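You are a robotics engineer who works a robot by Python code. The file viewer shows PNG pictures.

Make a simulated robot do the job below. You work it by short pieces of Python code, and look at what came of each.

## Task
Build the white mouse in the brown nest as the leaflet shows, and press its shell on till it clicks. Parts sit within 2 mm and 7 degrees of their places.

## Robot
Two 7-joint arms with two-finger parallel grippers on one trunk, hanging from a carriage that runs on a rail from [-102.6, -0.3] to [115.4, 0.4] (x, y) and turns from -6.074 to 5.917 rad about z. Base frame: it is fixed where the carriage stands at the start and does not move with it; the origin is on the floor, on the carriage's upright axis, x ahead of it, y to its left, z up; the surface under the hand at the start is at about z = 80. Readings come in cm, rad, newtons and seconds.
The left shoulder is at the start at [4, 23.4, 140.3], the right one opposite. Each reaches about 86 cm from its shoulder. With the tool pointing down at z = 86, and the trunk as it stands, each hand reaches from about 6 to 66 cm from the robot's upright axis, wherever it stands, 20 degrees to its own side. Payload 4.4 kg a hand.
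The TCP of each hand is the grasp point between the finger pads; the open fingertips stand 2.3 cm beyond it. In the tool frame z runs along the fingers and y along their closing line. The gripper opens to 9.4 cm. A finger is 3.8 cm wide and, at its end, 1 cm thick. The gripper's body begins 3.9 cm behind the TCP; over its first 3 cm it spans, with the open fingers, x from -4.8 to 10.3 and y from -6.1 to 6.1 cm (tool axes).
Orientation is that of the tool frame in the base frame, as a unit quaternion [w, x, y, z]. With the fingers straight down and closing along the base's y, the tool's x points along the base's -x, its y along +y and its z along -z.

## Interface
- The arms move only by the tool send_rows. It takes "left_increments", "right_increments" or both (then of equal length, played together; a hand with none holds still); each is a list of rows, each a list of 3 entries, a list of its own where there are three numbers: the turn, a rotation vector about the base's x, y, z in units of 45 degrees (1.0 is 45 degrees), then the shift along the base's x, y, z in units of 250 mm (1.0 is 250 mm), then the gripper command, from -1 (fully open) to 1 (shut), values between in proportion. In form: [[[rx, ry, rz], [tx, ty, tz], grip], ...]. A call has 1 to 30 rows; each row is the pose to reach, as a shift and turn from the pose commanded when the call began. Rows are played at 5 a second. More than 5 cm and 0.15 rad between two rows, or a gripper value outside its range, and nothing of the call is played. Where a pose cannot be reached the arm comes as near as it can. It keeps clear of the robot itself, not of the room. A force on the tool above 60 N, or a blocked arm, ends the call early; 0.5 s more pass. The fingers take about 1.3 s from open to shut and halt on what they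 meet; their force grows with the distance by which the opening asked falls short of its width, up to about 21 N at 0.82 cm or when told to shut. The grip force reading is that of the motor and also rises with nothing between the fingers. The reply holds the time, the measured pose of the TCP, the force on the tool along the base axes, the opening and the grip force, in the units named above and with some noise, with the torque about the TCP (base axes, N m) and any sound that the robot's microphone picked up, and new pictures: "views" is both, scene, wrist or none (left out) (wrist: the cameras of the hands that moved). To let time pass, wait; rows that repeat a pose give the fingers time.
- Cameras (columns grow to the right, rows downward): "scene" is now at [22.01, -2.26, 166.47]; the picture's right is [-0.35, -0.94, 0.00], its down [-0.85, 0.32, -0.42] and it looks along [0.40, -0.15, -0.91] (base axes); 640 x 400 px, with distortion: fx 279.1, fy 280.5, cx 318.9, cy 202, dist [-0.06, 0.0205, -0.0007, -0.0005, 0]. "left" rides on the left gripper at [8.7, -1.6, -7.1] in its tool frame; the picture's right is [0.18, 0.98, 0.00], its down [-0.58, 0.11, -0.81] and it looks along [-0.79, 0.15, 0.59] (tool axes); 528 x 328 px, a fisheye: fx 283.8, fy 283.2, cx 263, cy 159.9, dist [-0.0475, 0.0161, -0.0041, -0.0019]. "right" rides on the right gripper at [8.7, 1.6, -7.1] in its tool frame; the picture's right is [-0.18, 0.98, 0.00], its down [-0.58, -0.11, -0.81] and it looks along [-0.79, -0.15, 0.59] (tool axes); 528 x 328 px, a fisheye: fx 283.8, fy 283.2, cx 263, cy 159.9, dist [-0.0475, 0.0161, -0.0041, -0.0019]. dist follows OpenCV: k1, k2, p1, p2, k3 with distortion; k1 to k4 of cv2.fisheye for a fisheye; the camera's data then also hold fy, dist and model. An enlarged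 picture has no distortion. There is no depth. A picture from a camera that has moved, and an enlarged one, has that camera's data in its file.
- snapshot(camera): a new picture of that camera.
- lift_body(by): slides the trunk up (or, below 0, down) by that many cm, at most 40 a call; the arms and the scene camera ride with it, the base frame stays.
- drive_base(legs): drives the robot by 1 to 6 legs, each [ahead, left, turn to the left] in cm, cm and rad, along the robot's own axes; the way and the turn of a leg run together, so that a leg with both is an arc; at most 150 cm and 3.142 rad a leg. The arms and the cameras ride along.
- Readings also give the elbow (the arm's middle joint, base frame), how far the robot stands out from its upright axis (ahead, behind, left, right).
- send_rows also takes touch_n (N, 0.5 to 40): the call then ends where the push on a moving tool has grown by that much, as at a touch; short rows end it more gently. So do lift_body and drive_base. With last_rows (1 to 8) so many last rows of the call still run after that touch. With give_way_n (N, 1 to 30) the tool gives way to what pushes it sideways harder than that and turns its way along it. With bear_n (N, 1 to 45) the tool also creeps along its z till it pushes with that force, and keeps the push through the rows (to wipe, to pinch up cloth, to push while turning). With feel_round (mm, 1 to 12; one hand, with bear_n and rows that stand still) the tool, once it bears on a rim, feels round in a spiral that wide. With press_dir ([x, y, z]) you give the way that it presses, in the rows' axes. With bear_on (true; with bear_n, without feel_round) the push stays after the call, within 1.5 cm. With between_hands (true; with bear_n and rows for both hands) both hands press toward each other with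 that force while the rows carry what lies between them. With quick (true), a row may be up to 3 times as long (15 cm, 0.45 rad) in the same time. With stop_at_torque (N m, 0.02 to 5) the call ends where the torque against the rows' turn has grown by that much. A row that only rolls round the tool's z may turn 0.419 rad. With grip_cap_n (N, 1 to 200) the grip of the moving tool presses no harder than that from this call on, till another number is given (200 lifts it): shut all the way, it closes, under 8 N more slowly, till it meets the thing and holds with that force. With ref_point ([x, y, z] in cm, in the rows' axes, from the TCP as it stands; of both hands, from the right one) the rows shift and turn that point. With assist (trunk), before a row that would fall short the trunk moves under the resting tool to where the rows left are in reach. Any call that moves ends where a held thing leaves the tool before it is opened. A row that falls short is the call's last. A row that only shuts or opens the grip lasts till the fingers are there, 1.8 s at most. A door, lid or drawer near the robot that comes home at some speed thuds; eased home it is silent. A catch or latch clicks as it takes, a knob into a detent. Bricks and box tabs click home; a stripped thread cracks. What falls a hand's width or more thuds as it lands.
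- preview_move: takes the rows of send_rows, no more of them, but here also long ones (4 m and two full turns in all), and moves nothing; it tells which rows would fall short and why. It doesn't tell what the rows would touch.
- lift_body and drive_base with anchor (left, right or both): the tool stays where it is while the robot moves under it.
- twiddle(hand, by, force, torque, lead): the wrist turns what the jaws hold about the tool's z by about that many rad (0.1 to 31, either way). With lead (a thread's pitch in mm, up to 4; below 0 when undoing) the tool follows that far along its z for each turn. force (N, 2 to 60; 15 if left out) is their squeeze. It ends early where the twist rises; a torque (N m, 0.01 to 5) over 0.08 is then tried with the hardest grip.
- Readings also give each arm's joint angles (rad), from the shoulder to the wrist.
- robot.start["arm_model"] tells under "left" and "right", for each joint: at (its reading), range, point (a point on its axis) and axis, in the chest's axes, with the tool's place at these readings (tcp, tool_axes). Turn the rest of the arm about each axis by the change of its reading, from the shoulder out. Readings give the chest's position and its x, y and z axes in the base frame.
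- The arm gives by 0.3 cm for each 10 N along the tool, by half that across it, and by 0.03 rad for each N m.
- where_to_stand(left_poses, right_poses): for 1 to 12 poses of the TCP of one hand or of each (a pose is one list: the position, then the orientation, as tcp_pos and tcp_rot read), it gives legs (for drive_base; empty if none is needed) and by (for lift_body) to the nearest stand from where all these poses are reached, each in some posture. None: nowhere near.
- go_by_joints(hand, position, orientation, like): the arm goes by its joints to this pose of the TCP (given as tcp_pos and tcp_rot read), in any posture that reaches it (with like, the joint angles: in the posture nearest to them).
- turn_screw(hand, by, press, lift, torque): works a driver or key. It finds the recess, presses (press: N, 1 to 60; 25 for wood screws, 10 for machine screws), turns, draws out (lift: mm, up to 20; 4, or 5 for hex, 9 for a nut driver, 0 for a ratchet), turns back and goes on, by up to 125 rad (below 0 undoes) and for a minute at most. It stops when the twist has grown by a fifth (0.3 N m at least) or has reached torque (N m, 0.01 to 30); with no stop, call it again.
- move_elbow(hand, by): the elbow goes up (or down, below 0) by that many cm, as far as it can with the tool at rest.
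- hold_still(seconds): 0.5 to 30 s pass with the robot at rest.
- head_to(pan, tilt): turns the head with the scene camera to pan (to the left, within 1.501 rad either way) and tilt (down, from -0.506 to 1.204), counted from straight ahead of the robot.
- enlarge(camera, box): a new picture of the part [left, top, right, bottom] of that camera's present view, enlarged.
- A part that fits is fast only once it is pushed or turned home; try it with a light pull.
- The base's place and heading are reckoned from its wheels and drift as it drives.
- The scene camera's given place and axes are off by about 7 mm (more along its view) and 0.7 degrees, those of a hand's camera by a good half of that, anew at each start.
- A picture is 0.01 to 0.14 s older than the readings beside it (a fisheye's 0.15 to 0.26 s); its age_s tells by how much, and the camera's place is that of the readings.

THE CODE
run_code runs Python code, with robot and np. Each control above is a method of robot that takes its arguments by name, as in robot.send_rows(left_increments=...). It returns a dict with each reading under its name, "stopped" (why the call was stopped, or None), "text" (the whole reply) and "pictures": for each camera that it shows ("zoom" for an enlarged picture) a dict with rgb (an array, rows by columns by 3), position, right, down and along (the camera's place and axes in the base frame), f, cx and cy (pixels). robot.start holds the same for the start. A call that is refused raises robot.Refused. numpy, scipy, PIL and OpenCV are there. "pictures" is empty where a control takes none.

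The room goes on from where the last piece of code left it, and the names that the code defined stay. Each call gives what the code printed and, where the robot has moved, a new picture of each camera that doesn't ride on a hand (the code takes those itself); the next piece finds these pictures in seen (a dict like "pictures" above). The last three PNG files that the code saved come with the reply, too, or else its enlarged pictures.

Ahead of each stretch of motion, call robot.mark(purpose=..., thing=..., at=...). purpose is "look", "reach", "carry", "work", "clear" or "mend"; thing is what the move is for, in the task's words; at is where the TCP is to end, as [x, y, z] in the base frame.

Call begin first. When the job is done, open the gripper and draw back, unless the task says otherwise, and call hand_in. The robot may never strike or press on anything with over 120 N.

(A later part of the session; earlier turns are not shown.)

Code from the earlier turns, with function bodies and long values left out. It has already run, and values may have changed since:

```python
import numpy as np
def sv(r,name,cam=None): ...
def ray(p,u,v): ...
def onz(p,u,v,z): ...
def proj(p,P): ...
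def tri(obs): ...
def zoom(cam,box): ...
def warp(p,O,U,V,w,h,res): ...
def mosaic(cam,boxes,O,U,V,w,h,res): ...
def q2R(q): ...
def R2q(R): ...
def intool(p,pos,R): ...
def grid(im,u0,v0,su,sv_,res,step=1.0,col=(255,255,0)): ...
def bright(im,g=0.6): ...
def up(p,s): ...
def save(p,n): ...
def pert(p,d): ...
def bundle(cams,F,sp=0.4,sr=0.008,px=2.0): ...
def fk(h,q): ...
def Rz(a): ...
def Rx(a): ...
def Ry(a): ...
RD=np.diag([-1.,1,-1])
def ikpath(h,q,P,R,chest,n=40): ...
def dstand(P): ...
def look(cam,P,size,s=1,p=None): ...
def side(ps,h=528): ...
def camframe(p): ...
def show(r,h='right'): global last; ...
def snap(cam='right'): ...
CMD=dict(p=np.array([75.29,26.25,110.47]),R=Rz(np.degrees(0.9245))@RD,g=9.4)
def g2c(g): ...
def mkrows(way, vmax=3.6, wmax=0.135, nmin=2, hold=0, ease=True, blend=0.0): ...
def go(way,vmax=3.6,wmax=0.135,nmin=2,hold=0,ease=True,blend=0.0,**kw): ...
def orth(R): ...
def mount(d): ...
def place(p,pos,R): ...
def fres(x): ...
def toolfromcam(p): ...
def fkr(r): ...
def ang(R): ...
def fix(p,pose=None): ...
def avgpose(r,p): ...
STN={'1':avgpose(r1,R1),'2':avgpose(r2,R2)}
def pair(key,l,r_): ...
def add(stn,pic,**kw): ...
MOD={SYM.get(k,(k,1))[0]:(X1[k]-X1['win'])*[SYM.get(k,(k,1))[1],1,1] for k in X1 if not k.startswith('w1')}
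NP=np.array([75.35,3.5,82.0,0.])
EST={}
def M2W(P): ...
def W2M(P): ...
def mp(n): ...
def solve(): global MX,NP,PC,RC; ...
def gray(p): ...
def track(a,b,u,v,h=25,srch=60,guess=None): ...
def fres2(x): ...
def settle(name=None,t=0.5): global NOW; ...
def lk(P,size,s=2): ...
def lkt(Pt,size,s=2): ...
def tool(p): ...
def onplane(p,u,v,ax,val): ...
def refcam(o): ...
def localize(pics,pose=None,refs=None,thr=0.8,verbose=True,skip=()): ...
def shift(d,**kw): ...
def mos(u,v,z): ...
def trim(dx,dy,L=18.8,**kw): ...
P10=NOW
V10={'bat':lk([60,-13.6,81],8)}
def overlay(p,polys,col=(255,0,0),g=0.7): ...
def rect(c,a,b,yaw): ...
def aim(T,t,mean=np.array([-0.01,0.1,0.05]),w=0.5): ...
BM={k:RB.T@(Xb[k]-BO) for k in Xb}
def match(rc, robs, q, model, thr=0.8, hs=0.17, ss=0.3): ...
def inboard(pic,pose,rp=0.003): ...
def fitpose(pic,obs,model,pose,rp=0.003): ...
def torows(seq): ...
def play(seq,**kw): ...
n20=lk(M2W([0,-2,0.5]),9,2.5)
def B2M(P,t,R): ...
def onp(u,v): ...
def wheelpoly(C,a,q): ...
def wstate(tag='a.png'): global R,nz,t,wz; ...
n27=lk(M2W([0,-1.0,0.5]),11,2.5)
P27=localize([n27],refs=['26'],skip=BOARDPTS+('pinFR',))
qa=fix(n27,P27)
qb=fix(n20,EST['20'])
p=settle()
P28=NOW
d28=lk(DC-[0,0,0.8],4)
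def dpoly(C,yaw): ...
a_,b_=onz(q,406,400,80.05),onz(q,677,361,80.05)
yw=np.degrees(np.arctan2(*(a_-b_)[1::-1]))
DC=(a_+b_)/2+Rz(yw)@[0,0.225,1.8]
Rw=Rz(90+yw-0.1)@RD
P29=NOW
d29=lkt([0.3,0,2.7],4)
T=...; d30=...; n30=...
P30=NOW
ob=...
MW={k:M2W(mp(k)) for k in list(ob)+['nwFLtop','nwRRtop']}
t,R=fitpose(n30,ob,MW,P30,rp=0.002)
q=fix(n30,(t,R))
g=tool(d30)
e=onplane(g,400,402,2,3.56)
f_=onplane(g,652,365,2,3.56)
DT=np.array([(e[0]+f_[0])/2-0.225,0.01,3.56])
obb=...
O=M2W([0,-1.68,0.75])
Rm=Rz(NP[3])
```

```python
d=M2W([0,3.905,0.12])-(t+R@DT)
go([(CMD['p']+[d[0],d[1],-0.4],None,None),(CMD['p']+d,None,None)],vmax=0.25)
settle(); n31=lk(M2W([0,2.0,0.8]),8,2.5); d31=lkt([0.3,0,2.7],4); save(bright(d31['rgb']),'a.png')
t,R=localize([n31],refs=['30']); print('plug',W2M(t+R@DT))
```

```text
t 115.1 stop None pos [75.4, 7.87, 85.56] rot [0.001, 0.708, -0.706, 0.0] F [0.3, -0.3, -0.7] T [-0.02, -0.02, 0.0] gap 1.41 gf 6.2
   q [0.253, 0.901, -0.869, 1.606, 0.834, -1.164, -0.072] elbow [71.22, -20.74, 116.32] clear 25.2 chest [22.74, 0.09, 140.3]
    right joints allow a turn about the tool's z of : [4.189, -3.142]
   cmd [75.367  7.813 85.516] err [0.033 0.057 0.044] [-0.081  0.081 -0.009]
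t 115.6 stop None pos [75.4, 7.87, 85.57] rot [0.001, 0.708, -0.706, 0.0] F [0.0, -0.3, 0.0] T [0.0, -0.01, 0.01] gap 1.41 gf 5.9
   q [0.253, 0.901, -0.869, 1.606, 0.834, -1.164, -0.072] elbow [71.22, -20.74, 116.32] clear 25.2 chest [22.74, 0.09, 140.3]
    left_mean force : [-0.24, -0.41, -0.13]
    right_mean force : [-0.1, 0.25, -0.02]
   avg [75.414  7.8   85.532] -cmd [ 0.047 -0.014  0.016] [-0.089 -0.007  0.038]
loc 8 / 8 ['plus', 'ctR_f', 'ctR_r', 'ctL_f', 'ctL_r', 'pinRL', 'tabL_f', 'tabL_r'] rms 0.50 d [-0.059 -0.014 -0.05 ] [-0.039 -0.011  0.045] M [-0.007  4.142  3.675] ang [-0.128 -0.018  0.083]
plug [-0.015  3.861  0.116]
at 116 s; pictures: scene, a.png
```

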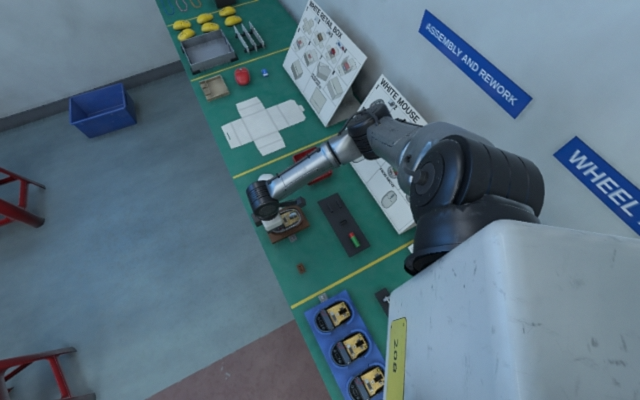

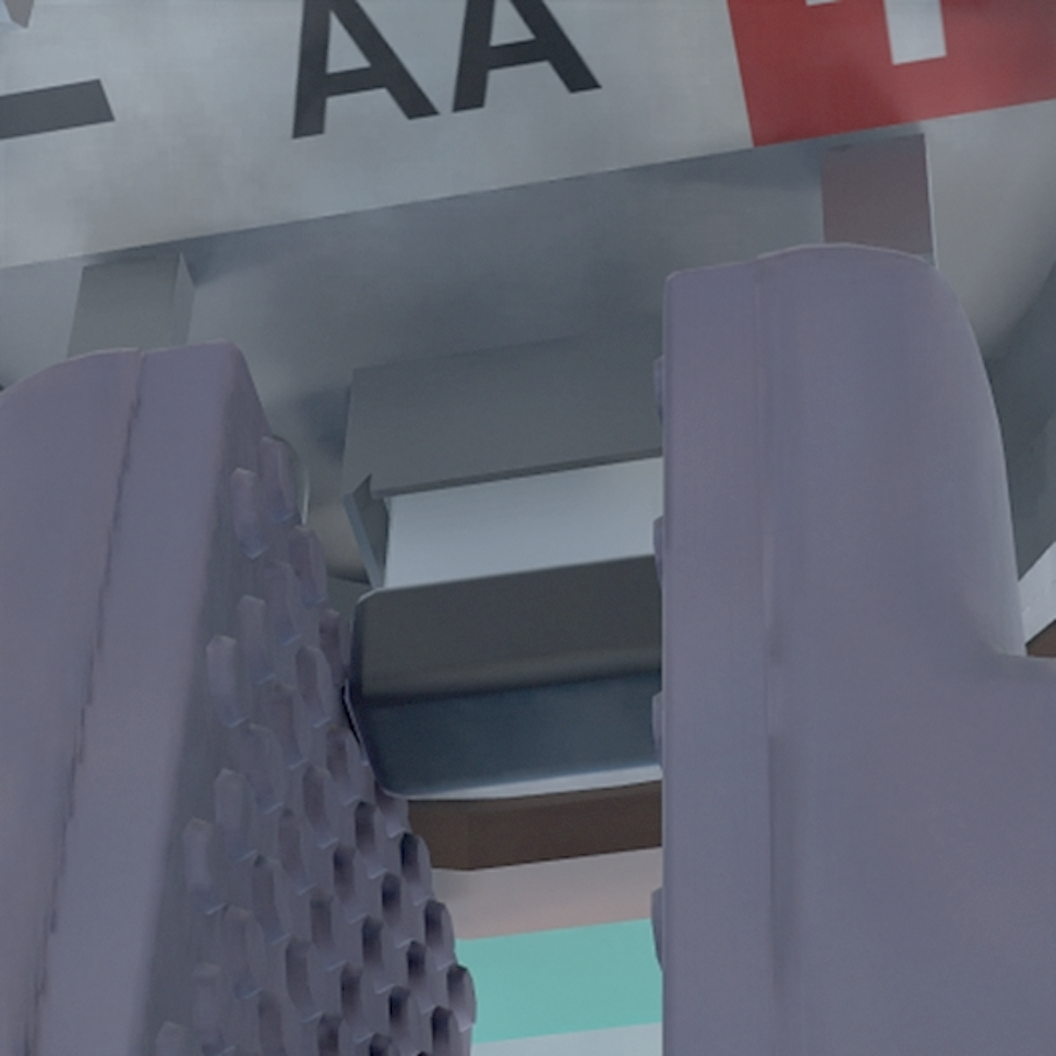

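```python
shift([0,0.02,-0.2],nmin=2,ease=False,hold=2)
robot.mark(purpose='clear',thing='receiver',at=list(CMD['p']+[0,0,3.2]))
go([(None,None,2.2)],nmin=1)
shift([0,0,3.2],vmax=1.5)
settle(); n32=lk(M2W([0,2.0,0.8]),8,2.5); P32=localize([n32],refs=['30'])
save(overlay(fix(n32,P32),dpoly(M2W([0,3.905,1.8]),NP[3])),'a.png')
q=fix(V10['bat'],P10)
for z in (81.0,81.15,81.3): print(z,onz(q,398,461,z),mos(727,972,z),mos(727,1100,z))
print(onz(q,640,938,80.45),mos(620,1150,80.45))
```

```text
t 116.5 stop None pos [75.5, 7.81, 85.32] rot [0.001, 0.708, -0.706, 0.0] F [0.4, -0.2, 1.6] T [-0.04, 0.04, 0.01] gap 1.41 gf 6.6
   q [0.253, 0.897, -0.869, 1.602, 0.834, -1.162, -0.073] elbow [71.09, -20.97, 116.6] clear 25.2 chest [22.75, 0.09, 140.31]
    left_mean force : [-0.3, 0.27, 0.14]
    right_mean force : [-0.4, -0.17, 2.13]
    right joints allow a turn about the tool's z of : [4.189, -3.142]
   cmd [75.367  7.833 85.316] err [ 0.133 -0.023  0.004] [-0.081  0.081 -0.009]
t 117.1 stop None pos [75.4, 7.78, 85.19] rot [0.001, 0.708, -0.706, 0.0] F [0.4, 1.3, -0.2] T [0.02, -0.04, -0.05] gap 2.22 gf 0.1
   q [0.253, 0.895, -0.871, 1.597, 0.834, -1.161, -0.075] elbow [71.24, -20.66, 116.4] clear 25.4 chest [22.74, 0.09, 140.29]
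    left_mean force : [-0.57, -0.29, 0.02]
    right_mean force : [-0.11, -0.08, 1.59]
    right joints allow a turn about the tool's z of : [4.189, -3.142]
   cmd [75.367  7.833 85.316] err [ 0.033 -0.053 -0.126] [-0.081  0.081 -0.009]
t 118.5 stop None pos [75.55, 7.76, 88.44] rot [0.0, 0.708, -0.706, 0.0] F [0.5, -0.1, -0.6] T [-0.02, 0.03, 0.0] gap 2.22 gf 0.0
   q [0.257, 0.949, -0.85, 1.693, 0.862, -1.213, -0.044] elbow [72.41, -21.9, 117.81] clear 25.0 chest [22.75, 0.08, 140.3]
    right joints allow a turn about the tool's z of : [4.189, -3.142]
   cmd [75.367  7.833 88.516] err [ 0.183 -0.073 -0.076] [ 0.     0.    -0.009]
t 119.0 stop None pos [75.54, 7.76, 88.41] rot [0.001, 0.708, -0.706, 0.0] F [0.5, 1.0, -0.2] T [-0.02, 0.01, -0.04] gap 2.22 gf 0.1
   q [0.258, 0.949, -0.85, 1.693, 0.862, -1.213, -0.044] elbow [72.41, -21.9, 117.81] clear 25.0 chest [22.74, 0.09, 140.3]
    left_mean force : [-0.01, -0.13, 0.09]
    right_mean force : [0.15, -0.34, 0.04]
   avg [75.488  7.771 88.421] -cmd [ 0.121 -0.062 -0.095] [-0.071  0.051  0.036]
loc 7 / 8 ['plus', 'ctR_f', 'ctR_r', 'ctL_f', 'pinRL', 'tabL_f', 'tabL_r'] rms 0.56 d [ 0.024 -0.075 -0.021] [ 0.025  0.037 -0.093] M [0.149 4.053 6.593] ang [-0.046  0.088 -0.057]
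81.0 [ 61.823 -13.126  81.   ] [ 62.146 -13.46   81.   ] [ 57.103 -13.437  81.   ]
81.15 [ 61.891 -13.269  81.15 ] [ 62.075 -13.44   81.15 ] [ 57.041 -13.417  81.15 ]
81.3 [ 61.96  -13.412  81.3  ] [ 62.004 -13.419  81.3  ] [ 56.979 -13.396  81.3  ]
[55.322 -9.198 80.45 ] [55.37  -9.255 80.45 ]
at 119 s; pictures: scene, a.png
```

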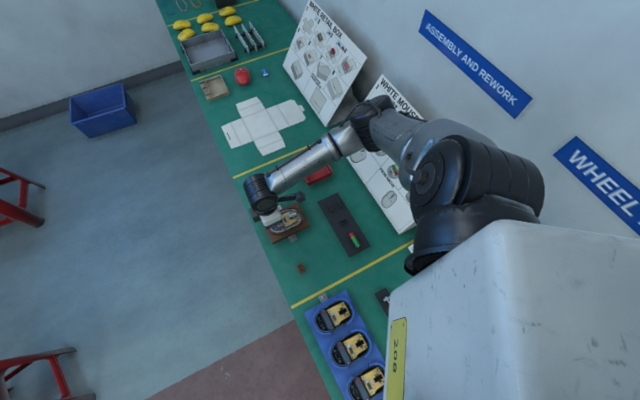

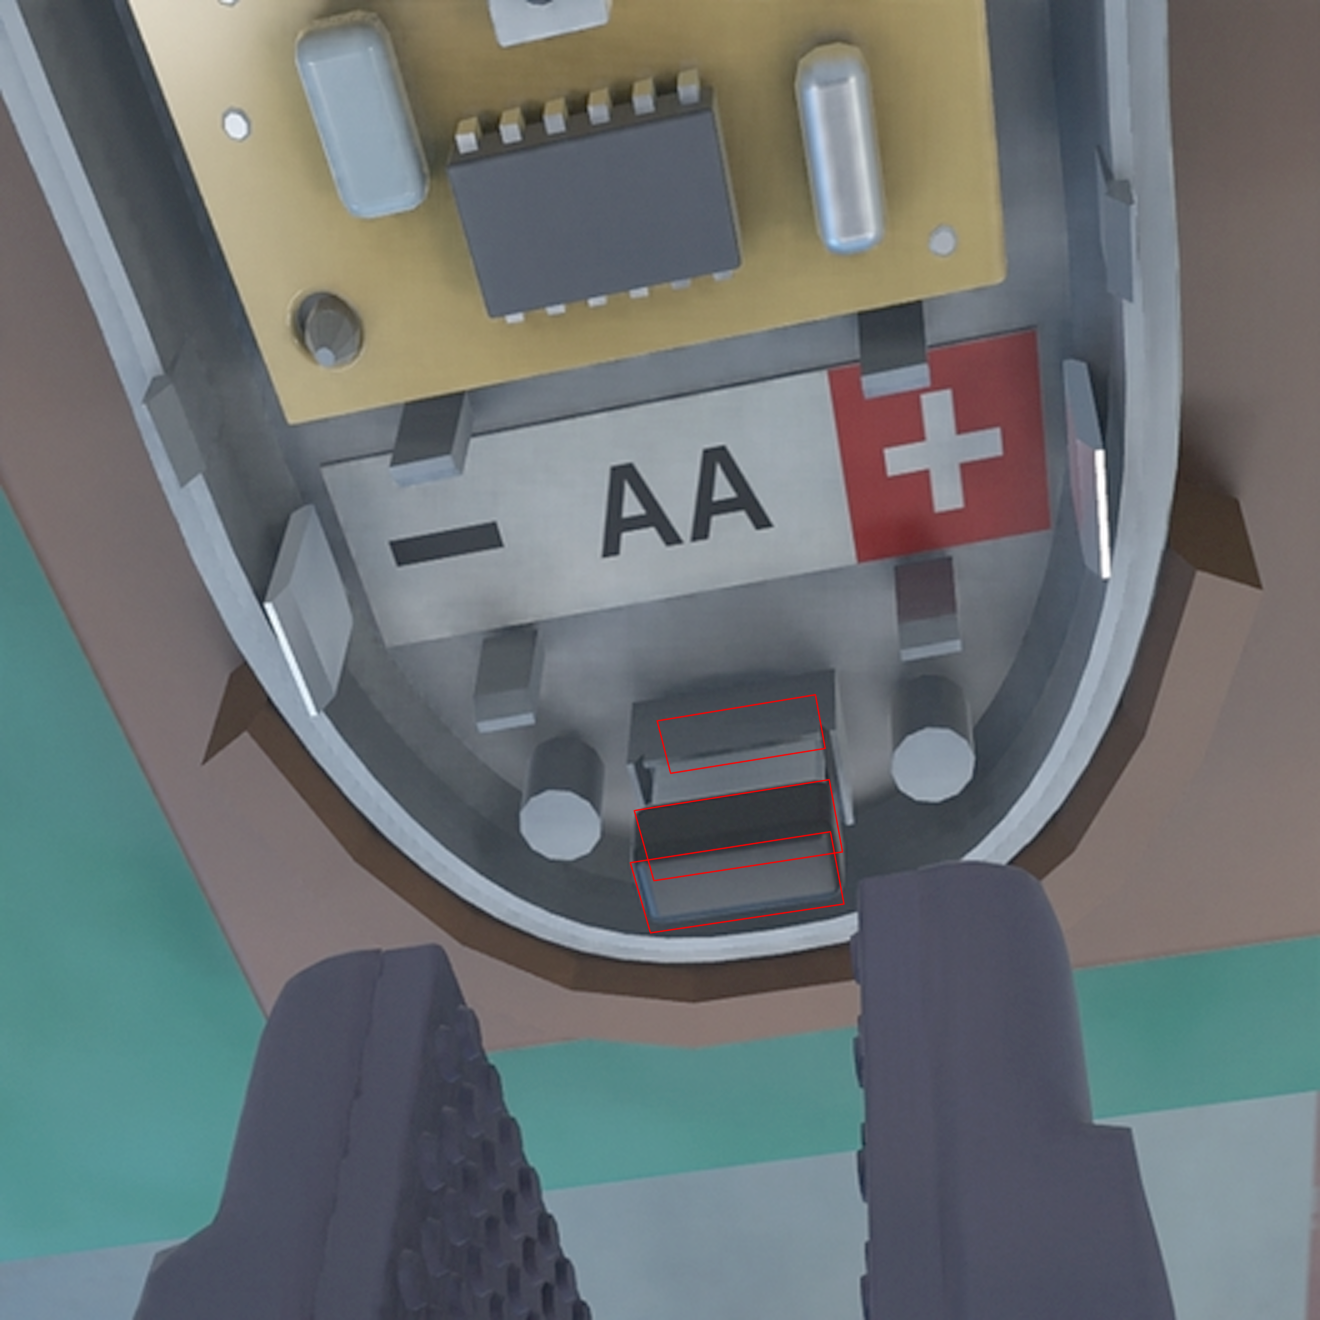

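```python
CMD['p']=(P32[0]+CMD['p'])/2
BC=np.array([59.45,-13.35,81.2]); Rw=Rz(90)@RD; T=BC+Rw@[-0.3,0,0]; T[2]=85.8
robot.mark(purpose='reach',thing='battery',at=[T[0],T[1],83.35])
go([([T[0]+1,T[1]+1.3,88.0],Rw,6.0),(T,None,None)],blend=0.8)
p=settle(); P33=NOW; save(p,'a.png'); b33=lk(BC,6.5,2.5)
def bpoly(C,a,r=0.71,L=5.05):
    a=np.array(a,float); b=np.cross([0,0,1],a); b/=np.linalg.norm(b); u=np.cross(a,b); th=np.linspace(0,6.283,40)
    ring=lambda s,r:np.array([C+a*s+r*(b*np.cos(x)+u*np.sin(x)) for x in th])
    return [ring(-L/2,r),ring(L/2-0.12,r),ring(L/2,0.25)]
save(overlay(fix(b33,P33),bpoly(BC,[1,0,0]),col=(255,255,0)),'b.png')
```

```text
t 121.3 stop None pos [59.48, -12.95, 85.86] rot [-0.001, 0.707, -0.707, -0.003] F [0.4, -0.1, 0.2] T [0.01, -0.04, -0.01] gap 5.9 gf 0.3
   q [-0.356, 1.208, -0.909, 2.07, 0.346, -0.876, 0.471] elbow [68.94, -34.32, 124.77] clear 21.1 chest [22.73, 0.08, 140.3]
    right joints allow a turn about the tool's z of : [4.189, -3.84]
   cmd [ 59.45 -13.05  85.8 ] err [0.03 0.1  0.06] [0.324 0.162 0.   ]
t 121.8 stop None pos [59.52, -12.93, 85.89] rot [-0.001, 0.708, -0.706, -0.003] F [-0.3, 0.7, 0.1] T [0.02, 0.03, 0.0] gap 5.9 gf 0.0
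   q [-0.354, 1.21, -0.909, 2.072, 0.347, -0.878, 0.469] elbow [69.25, -34.33, 125.12] clear 21.4 chest [22.74, 0.09, 140.3]
    left_mean force : [0.11, -0.18, -0.06]
    right_mean force : [-0.14, 0.37, -0.18]
   avg [ 59.423 -12.88   85.919] -cmd [-0.027  0.17   0.119] [0.29  0.081 0.189]
at 122 s; pictures: scene, a.png, b.png
```

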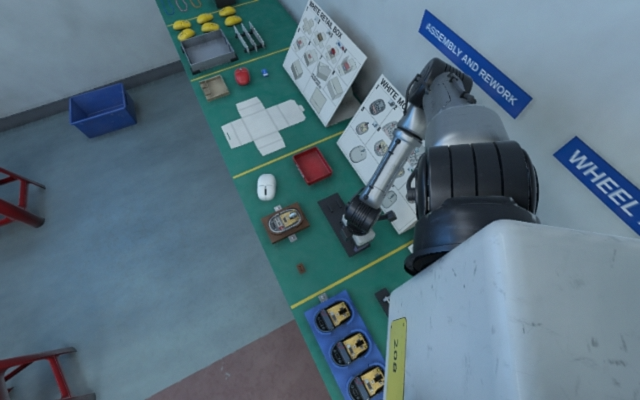

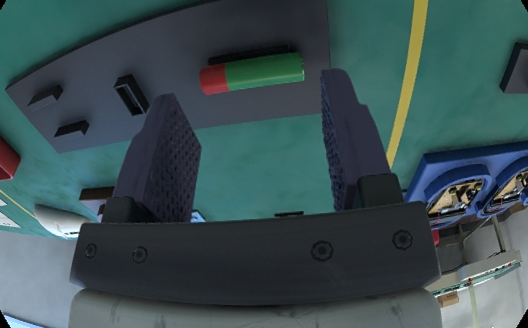

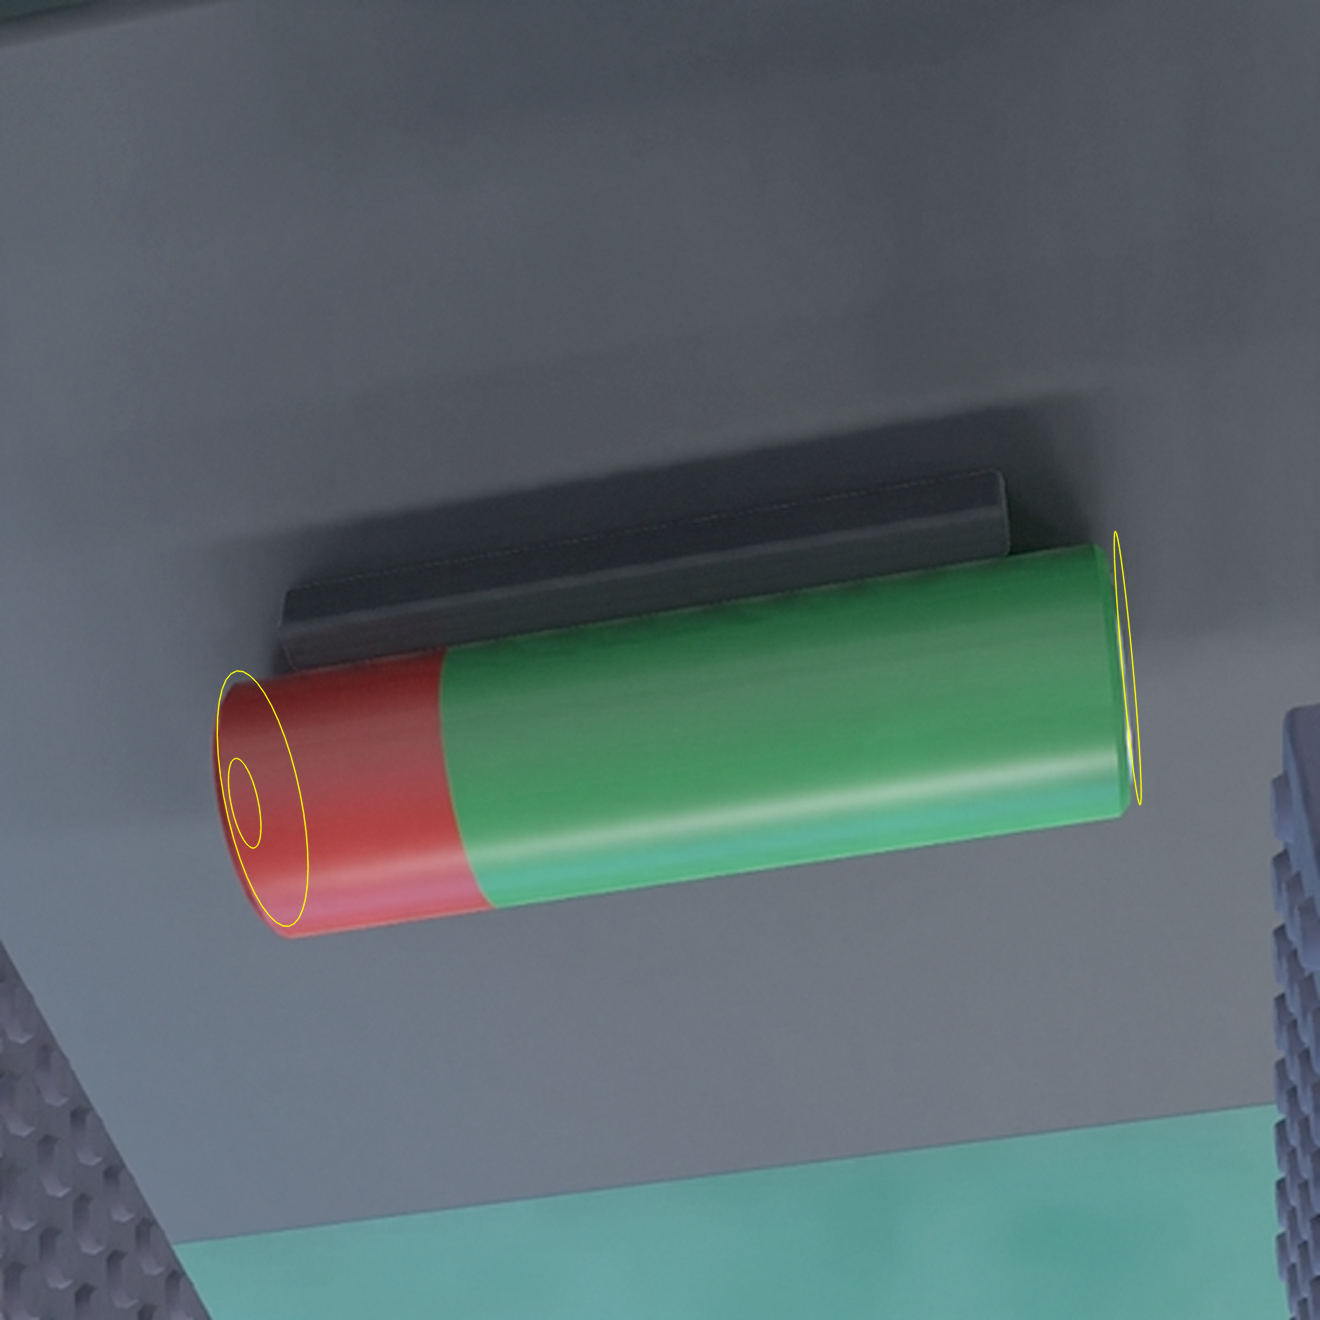

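```python
CMD['p']=P33[0]*0.6+CMD['p']*0.4
BC=np.array([59.47,-13.3,81.2]); T=BC+Rw@[-0.3,0,0]; T[2]=83.31
go([(T,None,None)],vmax=1.5)
go([(None,None,0)],nmin=1,grip_cap_n=7.5)
settle(); P34=NOW; b34=lkt([0.3,0,2.1],6.5,2.5); save(overlay(fix(b34,P34),bpoly(BC,[1,0,0]),col=(255,255,0)),'a.png')
BT=P34[1].T@(BC-P34[0]); print(BT)
```

```text
t 123.1 stop None pos [59.46, -12.97, 83.19] rot [-0.001, 0.708, -0.706, -0.003] F [-0.1, -0.1, 0.2] T [0.02, 0.01, 0.03] gap 5.9 gf 0.0
   q [-0.312, 1.155, -0.953, 1.977, 0.342, -0.84, 0.447] elbow [68.38, -33.62, 123.2] clear 20.1 chest [22.75, 0.02, 140.46]
    right joints allow a turn about the tool's z of : [4.189, -4.363]
   cmd [ 59.47 -13.    83.31] err [-0.01  0.03 -0.12] [0.324 0.162 0.162]
t 124.4 stop None pos [59.51, -12.97, 83.18] rot [-0.002, 0.707, -0.707, -0.001] F [-0.6, -0.3, 0.2] T [0.02, 0.0, -0.04] gap 5.01 gf 6.1
   q [-0.314, 1.154, -0.953, 1.977, 0.339, -0.845, 0.449] elbow [68.16, -33.63, 123.15] clear 20.0 chest [22.76, 0.01, 140.46]
    left_mean force : [0.0, -0.17, 0.11]
    right_mean force : [0.06, -0.17, 0.1]
    right joints allow a turn about the tool's z of : [4.189, -4.363]
   cmd [ 59.47 -13.    83.31] err [ 0.04  0.03 -0.13] [ 0.243 -0.081  0.   ]
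t 124.9 stop None pos [59.49, -12.96, 83.18] rot [-0.002, 0.707, -0.707, -0.001] F [0.4, 0.0, 0.0] T [0.01, 0.0, -0.01] gap 5.01 gf 5.9
   q [-0.314, 1.154, -0.953, 1.977, 0.339, -0.845, 0.449] elbow [68.16, -33.63, 123.15] clear 20.0 chest [22.76, 0.02, 140.46]
    left_mean force : [-0.03, 0.12, -0.28]
    right_mean force : [0.01, 0.18, 0.03]
   avg [ 59.474 -13.027  83.232] -cmd [ 0.004 -0.027 -0.078] [ 0.162 -0.135  0.049]
[0.279 0.009 2.031]
at 125 s; pictures: scene, a.png
```

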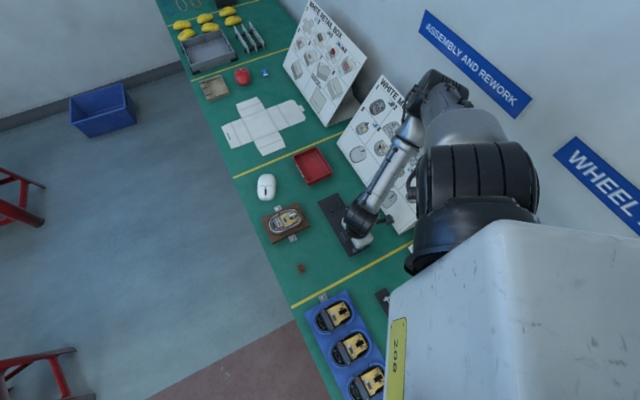

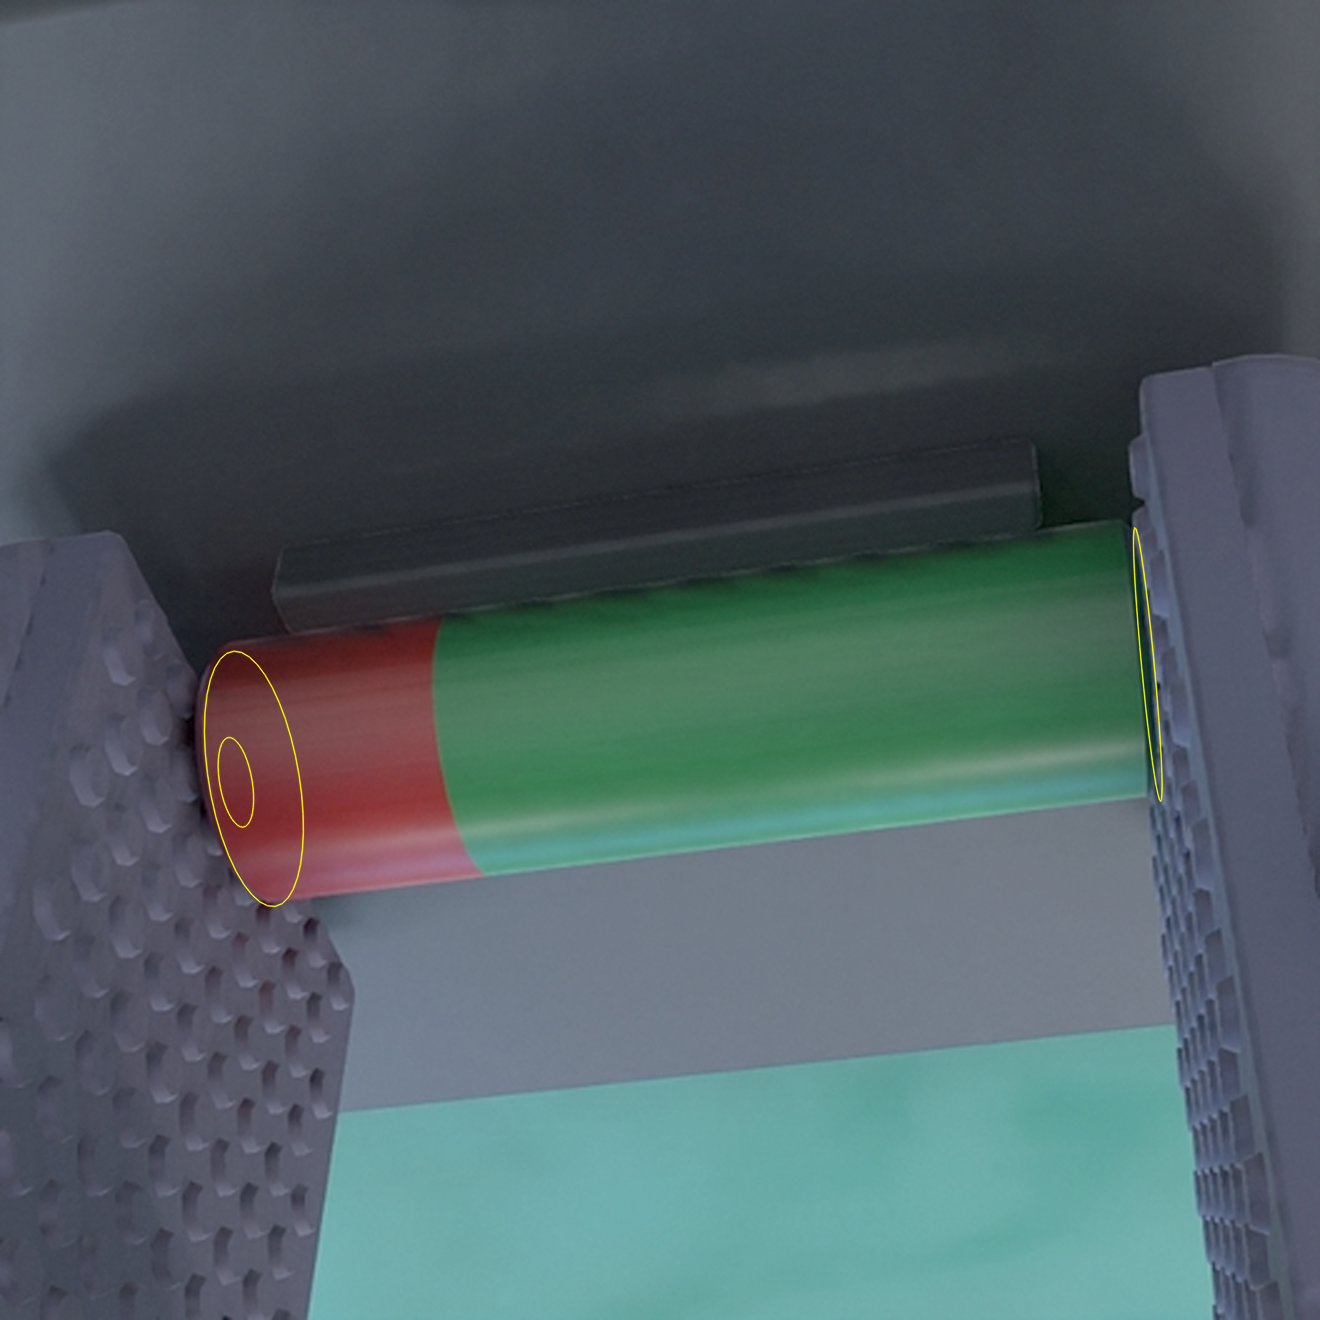

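```python
BT=np.array([0.3,0,2.06]); RN=Rz(-90+NP[3]-0.1)@RD; T=M2W([0,2.09-0.03,2.7])-RN@BT
A=np.array([CMD['p'][0],CMD['p'][1],88.6]); Bq=np.array([T[0],T[1],88.6])
robot.mark(purpose='carry',thing='battery',at=list(T-[0,0,1.15]))
go([(A,None,None),((A+Bq)/2,Rz(0)@RD,None),(Bq,RN,None),(T,None,None)],vmax=2.5,wmax=0.145,blend=0.7)
settle(); P35=NOW; n35=lk(M2W([0,1.5,0.8]),9,2.5); b35=lkt([0.3,0,2.1],6.5,2.5); save(n35,'a.png')
V35={'shell':lk([91.5,4,81],13,2.5)}; save(V35['shell'],'b.png')
```

```text
t 130.8 stop None pos [75.32, 5.36, 86.49] rot [0.0, 0.705, 0.709, -0.001] F [-0.3, -0.2, 0.1] T [0.02, 0.01, -0.01] gap 5.01 gf 5.8
   q [-0.091, 0.607, -0.201, 1.676, 0.574, -1.456, 2.717] elbow [60.58, -23.23, 109.0] clear 19.3 chest [22.84, 0.07, 140.3]
    right joints allow a turn about the tool's z of : [1.222, -6.283]
   cmd [75.368  5.403 86.567] err [-0.048 -0.043 -0.077] [-0.081  0.081  0.253]
t 131.3 stop None pos [75.31, 5.41, 86.49] rot [0.0, 0.705, 0.709, -0.001] F [0.3, 0.4, -0.7] T [0.01, -0.01, 0.02] gap 5.01 gf 6.3
   q [-0.091, 0.607, -0.202, 1.676, 0.574, -1.456, 2.717] elbow [60.58, -23.23, 109.0] clear 19.3 chest [22.84, 0.06, 140.3]
    left_mean force : [-0.21, 0.0, -0.18]
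    right_mean force : [0.03, -0.1, 0.03]
   avg [75.271  5.337 86.468] -cmd [-0.096 -0.066 -0.099] [-0.032  0.078  0.302]
at 131 s; pictures: scene, a.png, b.png
```

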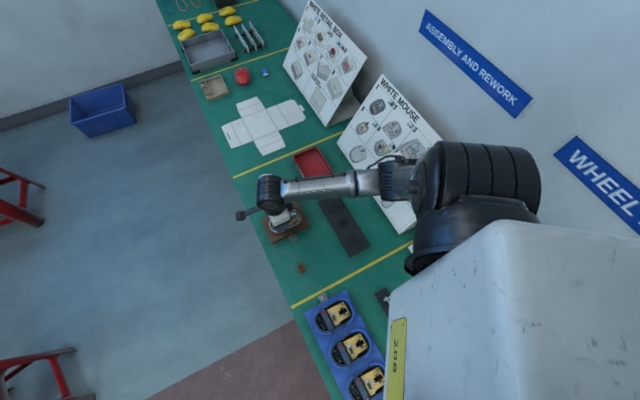

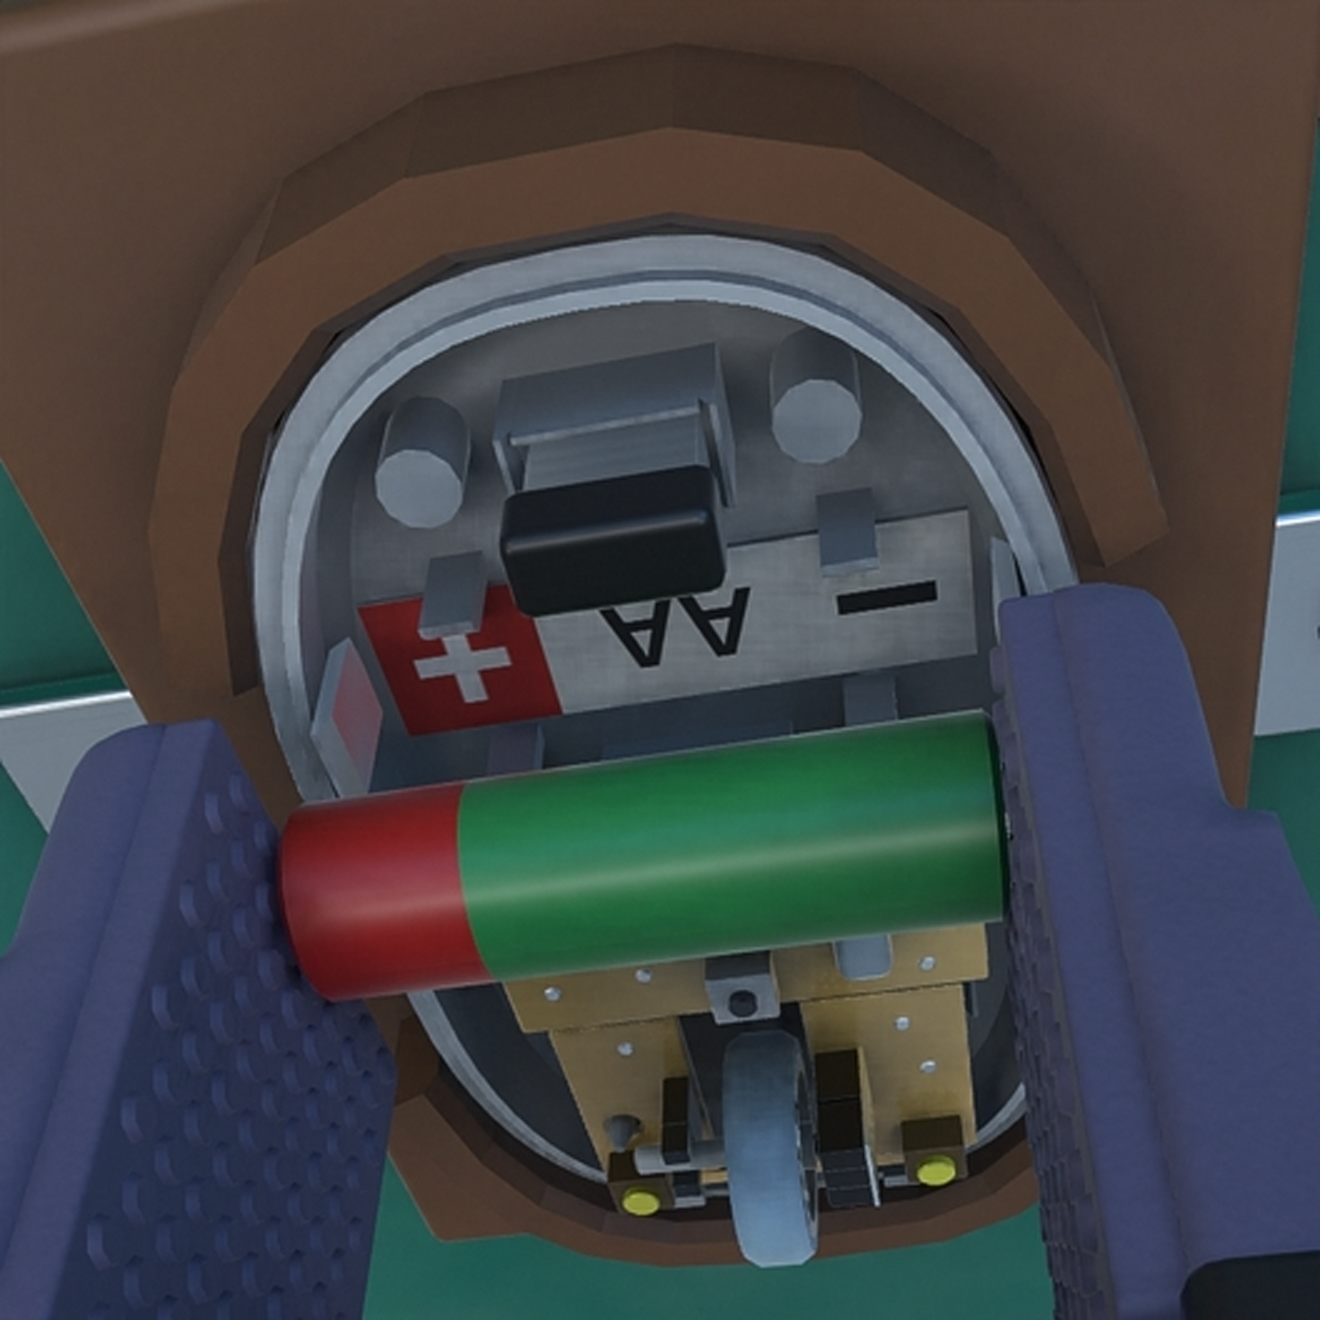

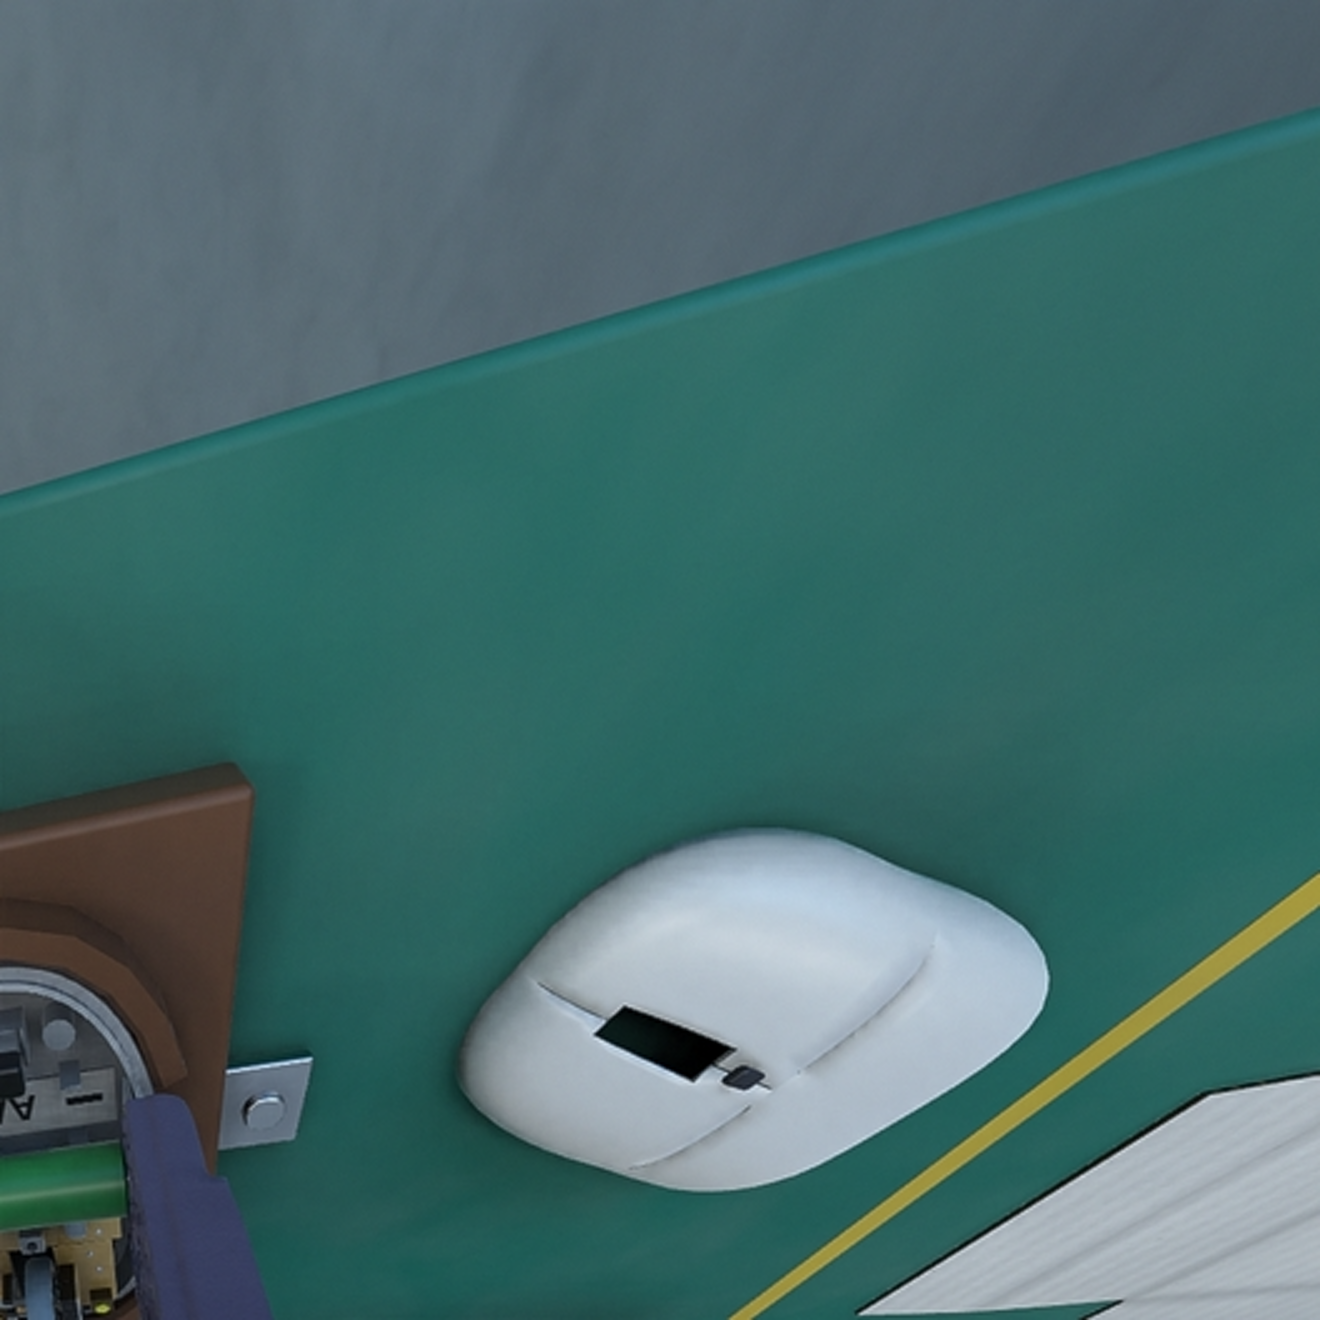

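```python
ob=dict(bpostR=(419,488),bpostL=(816,421),plus=(463,667),dRR=(492,441),dRL=(724,406),dFL=(734,505),ctR_r=(311,733),yl=(935,1172),yr=(641,1204),pinFR=(622,1152))
MW={k:M2W(mp(k)+([0.035,-0.03,0] if k in('yl','yr') else 0)) for k in ob}
t,R=fitpose(n35,ob,MW,P35,rp=0.003); STN['35']=P35; EST['35']=(t,R); add('35',n35,**ob)
q=fix(n35,(t,R))
for k,uv in dict(rv0=(672,127),rv1=(863,153),rv2=(1008,240),rv3=(405,179),rv4=(253,266),rv5=(1170,529),rv6=(1108,566)).items():
    MOD[k]=W2M(onz(q,*uv,NP[2]+0.93)); add('35',n35,**{k:uv})
print(track(b34,b35,440,620),track(b34,b35,483,875))
print('bat',W2M(t+R@BT),Rz(-NP[3])@R[:,1])
d=M2W([0,2.09,1.58])-(t+R@BT); print(d)
go([(CMD['p']+[d[0]*.8,d[1]*.8,-0.4],None,None),(CMD['p']+d*[.8,.8,1],None,None)],vmax=0.4)
settle(); n36=lk(M2W([0,1.5,0.8]),9,2.5); t,R=localize([n36],refs=['35']); c=W2M(t+R@BT); print('bat',c); save(n36,'a.png')
```

```text
fit 7 / 10 rms 1.05 [-0.073  0.012 -0.039] [ 0.263 -0.131 -0.142]
((382, 659), 0.78) ((465, 877), 0.9)
bat [-0.168  2.014  2.563] [1.    0.001 0.001]
[ 0.168  0.076 -0.983]
t 132.5 stop None pos [75.64, 5.45, 85.58] rot [0.0, 0.705, 0.709, -0.001] F [0.0, 0.8, 0.8] T [-0.03, 0.01, 0.0] gap 5.01 gf 6.1
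   q [-0.08, 0.599, -0.208, 1.639, 0.569, -1.435, 2.702] elbow [60.74, -22.67, 108.96] clear 19.8 chest [22.84, 0.07, 140.3]
    right joints allow a turn about the tool's z of : [1.222, -6.283]
   cmd [75.502  5.464 85.584] err [ 0.138 -0.014 -0.004] [-0.081  0.081  0.253]
t 133.0 stop None pos [75.63, 5.46, 85.59] rot [0.0, 0.705, 0.709, -0.001] F [0.2, -0.4, -0.2] T [-0.02, 0.02, 0.0] gap 5.01 gf 6.2
   q [-0.08, 0.599, -0.208, 1.641, 0.569, -1.435, 2.702] elbow [60.74, -22.67, 108.96] clear 19.8 chest [22.84, 0.07, 140.3]
    left_mean force : [-0.29, -0.23, 0.37]
    right_mean force : [-0.1, 0.22, -0.18]
   avg [75.605  5.462 85.605] -cmd [ 0.103 -0.002  0.021] [-0.029  0.067  0.28 ]
loc 11 / 12 ['plus', 'dRR', 'dRL', 'yl', 'yr', 'pinFR', 'rv0', 'rv1', 'rv2', 'rv3', 'rv4'] rms 0.75 d [-0.071 -0.08  -0.029] [ 0.208 -0.035 -0.045] M [0.166 1.738 3.769] ang [0.179 0.032 0.235]
bat [0.164 2.045 1.71 ]
at 133 s; pictures: scene, a.png
```

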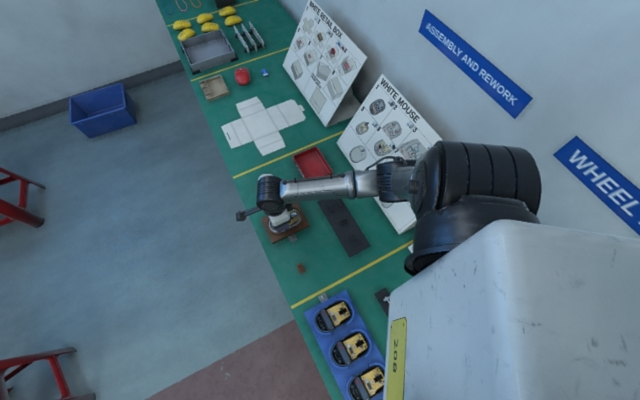

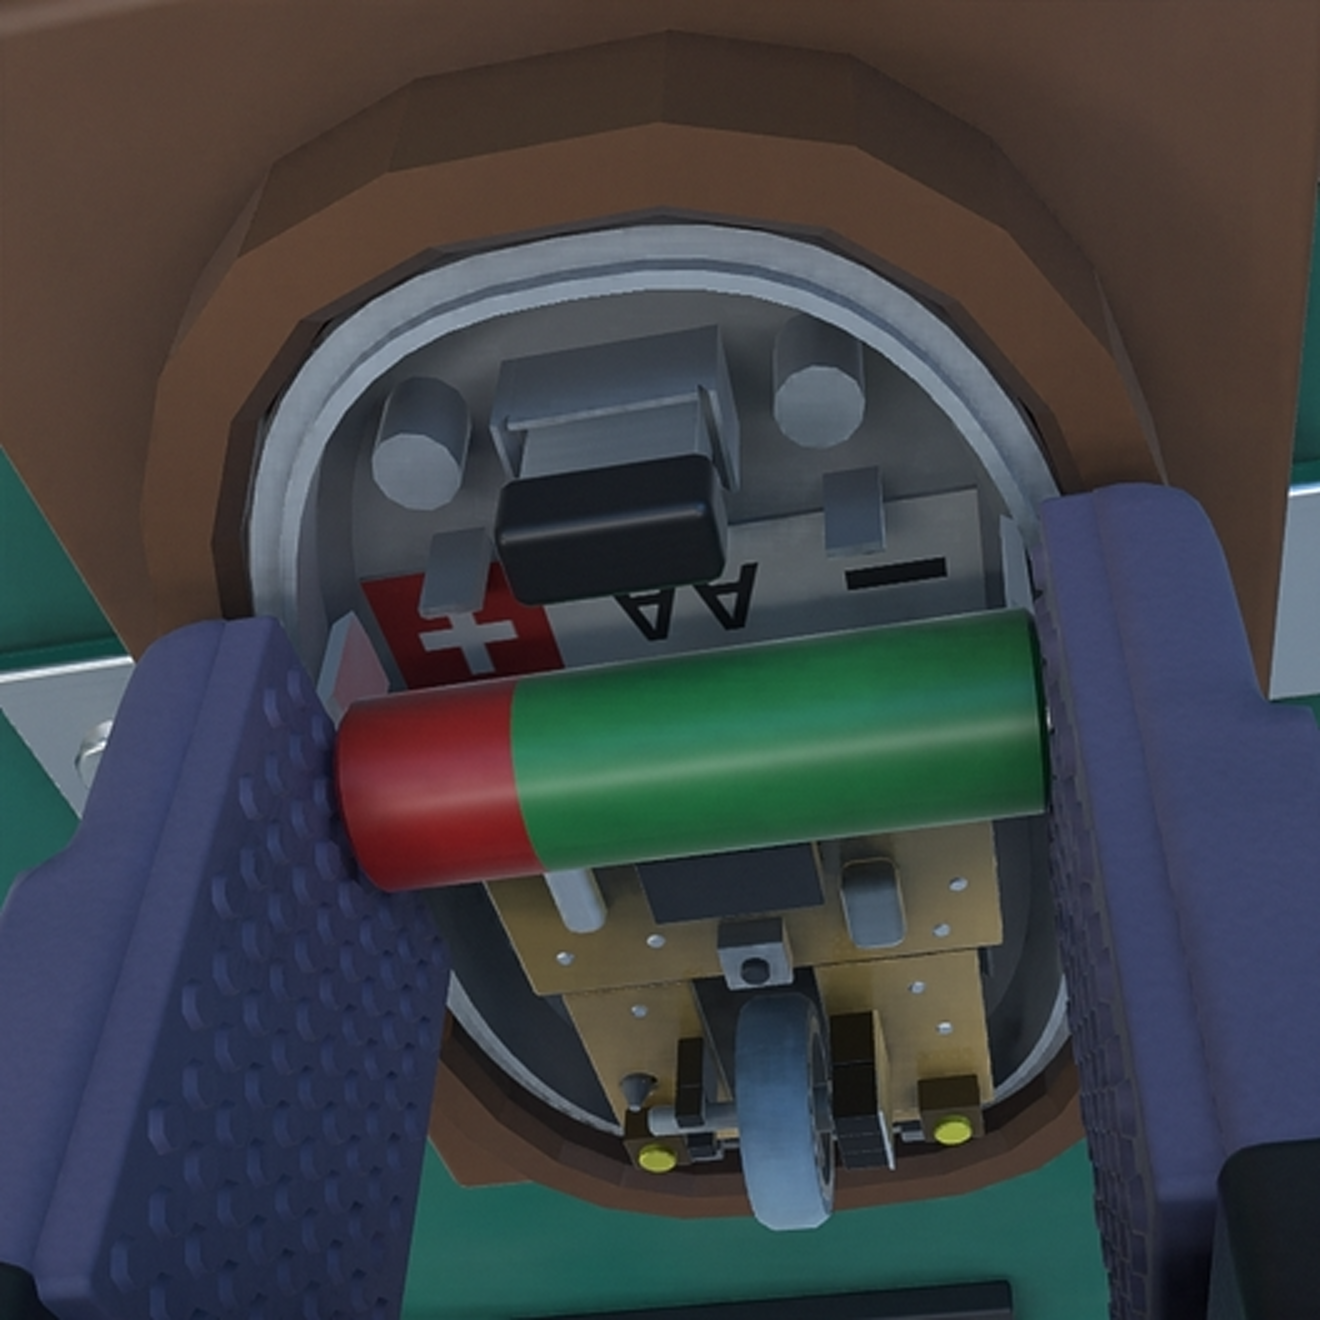

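```python
shift([-0.12,0.03,-0.12],nmin=1)
settle(); n36=lk(M2W([0,1.5,0.8]),9,2.5); t,R=localize([n36],refs=['35']); c=W2M(t+R@BT); print('bat',c)
save(overlay(fix(n36,(t,R)),bpoly(t+R@BT,-R[:,1]),col=(255,255,0)),'a.png')
```

```text
t 133.5 stop None pos [75.48, 5.42, 85.35] rot [0.0, 0.705, 0.709, -0.001] F [-0.8, -0.6, -0.2] T [-0.02, 0.04, 0.0] gap 5.01 gf 6.1
   q [-0.082, 0.595, -0.208, 1.637, 0.567, -1.429, 2.702] elbow [60.74, -22.79, 108.78] clear 19.6 chest [22.83, 0.07, 140.3]
    right joints allow a turn about the tool's z of : [1.222, -6.283]
   cmd [75.382  5.494 85.464] err [ 0.098 -0.074 -0.114] [-0.081  0.081  0.253]
t 134.0 stop None pos [75.49, 5.41, 85.35] rot [0.0, 0.705, 0.709, -0.001] F [0.7, -0.2, -0.6] T [0.01, -0.01, 0.0] gap 5.01 gf 6.0
   q [-0.082, 0.595, -0.208, 1.637, 0.567, -1.429, 2.702] elbow [60.74, -22.79, 108.78] clear 19.6 chest [22.84, 0.07, 140.3]
    left_mean force : [0.08, 0.05, -0.33]
    right_mean force : [-0.05, -0.23, 0.21]
   avg [75.448  5.454 85.415] -cmd [ 0.065 -0.04  -0.049] [0.028 0.087 0.278]
loc 11 / 13 ['plus', 'dRR', 'dRL', 'yl', 'yr', 'pinFR', 'rv0', 'rv1', 'rv2', 'rv3', 'rv4'] rms 0.65 d [-0.048 -0.109 -0.046] [ 0.171 -0.011 -0.052] M [0.031 1.701 3.562] ang [0.2   0.076 0.226]
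bat [0.028 2.009 1.503]
at 134 s; pictures: scene, a.png
```

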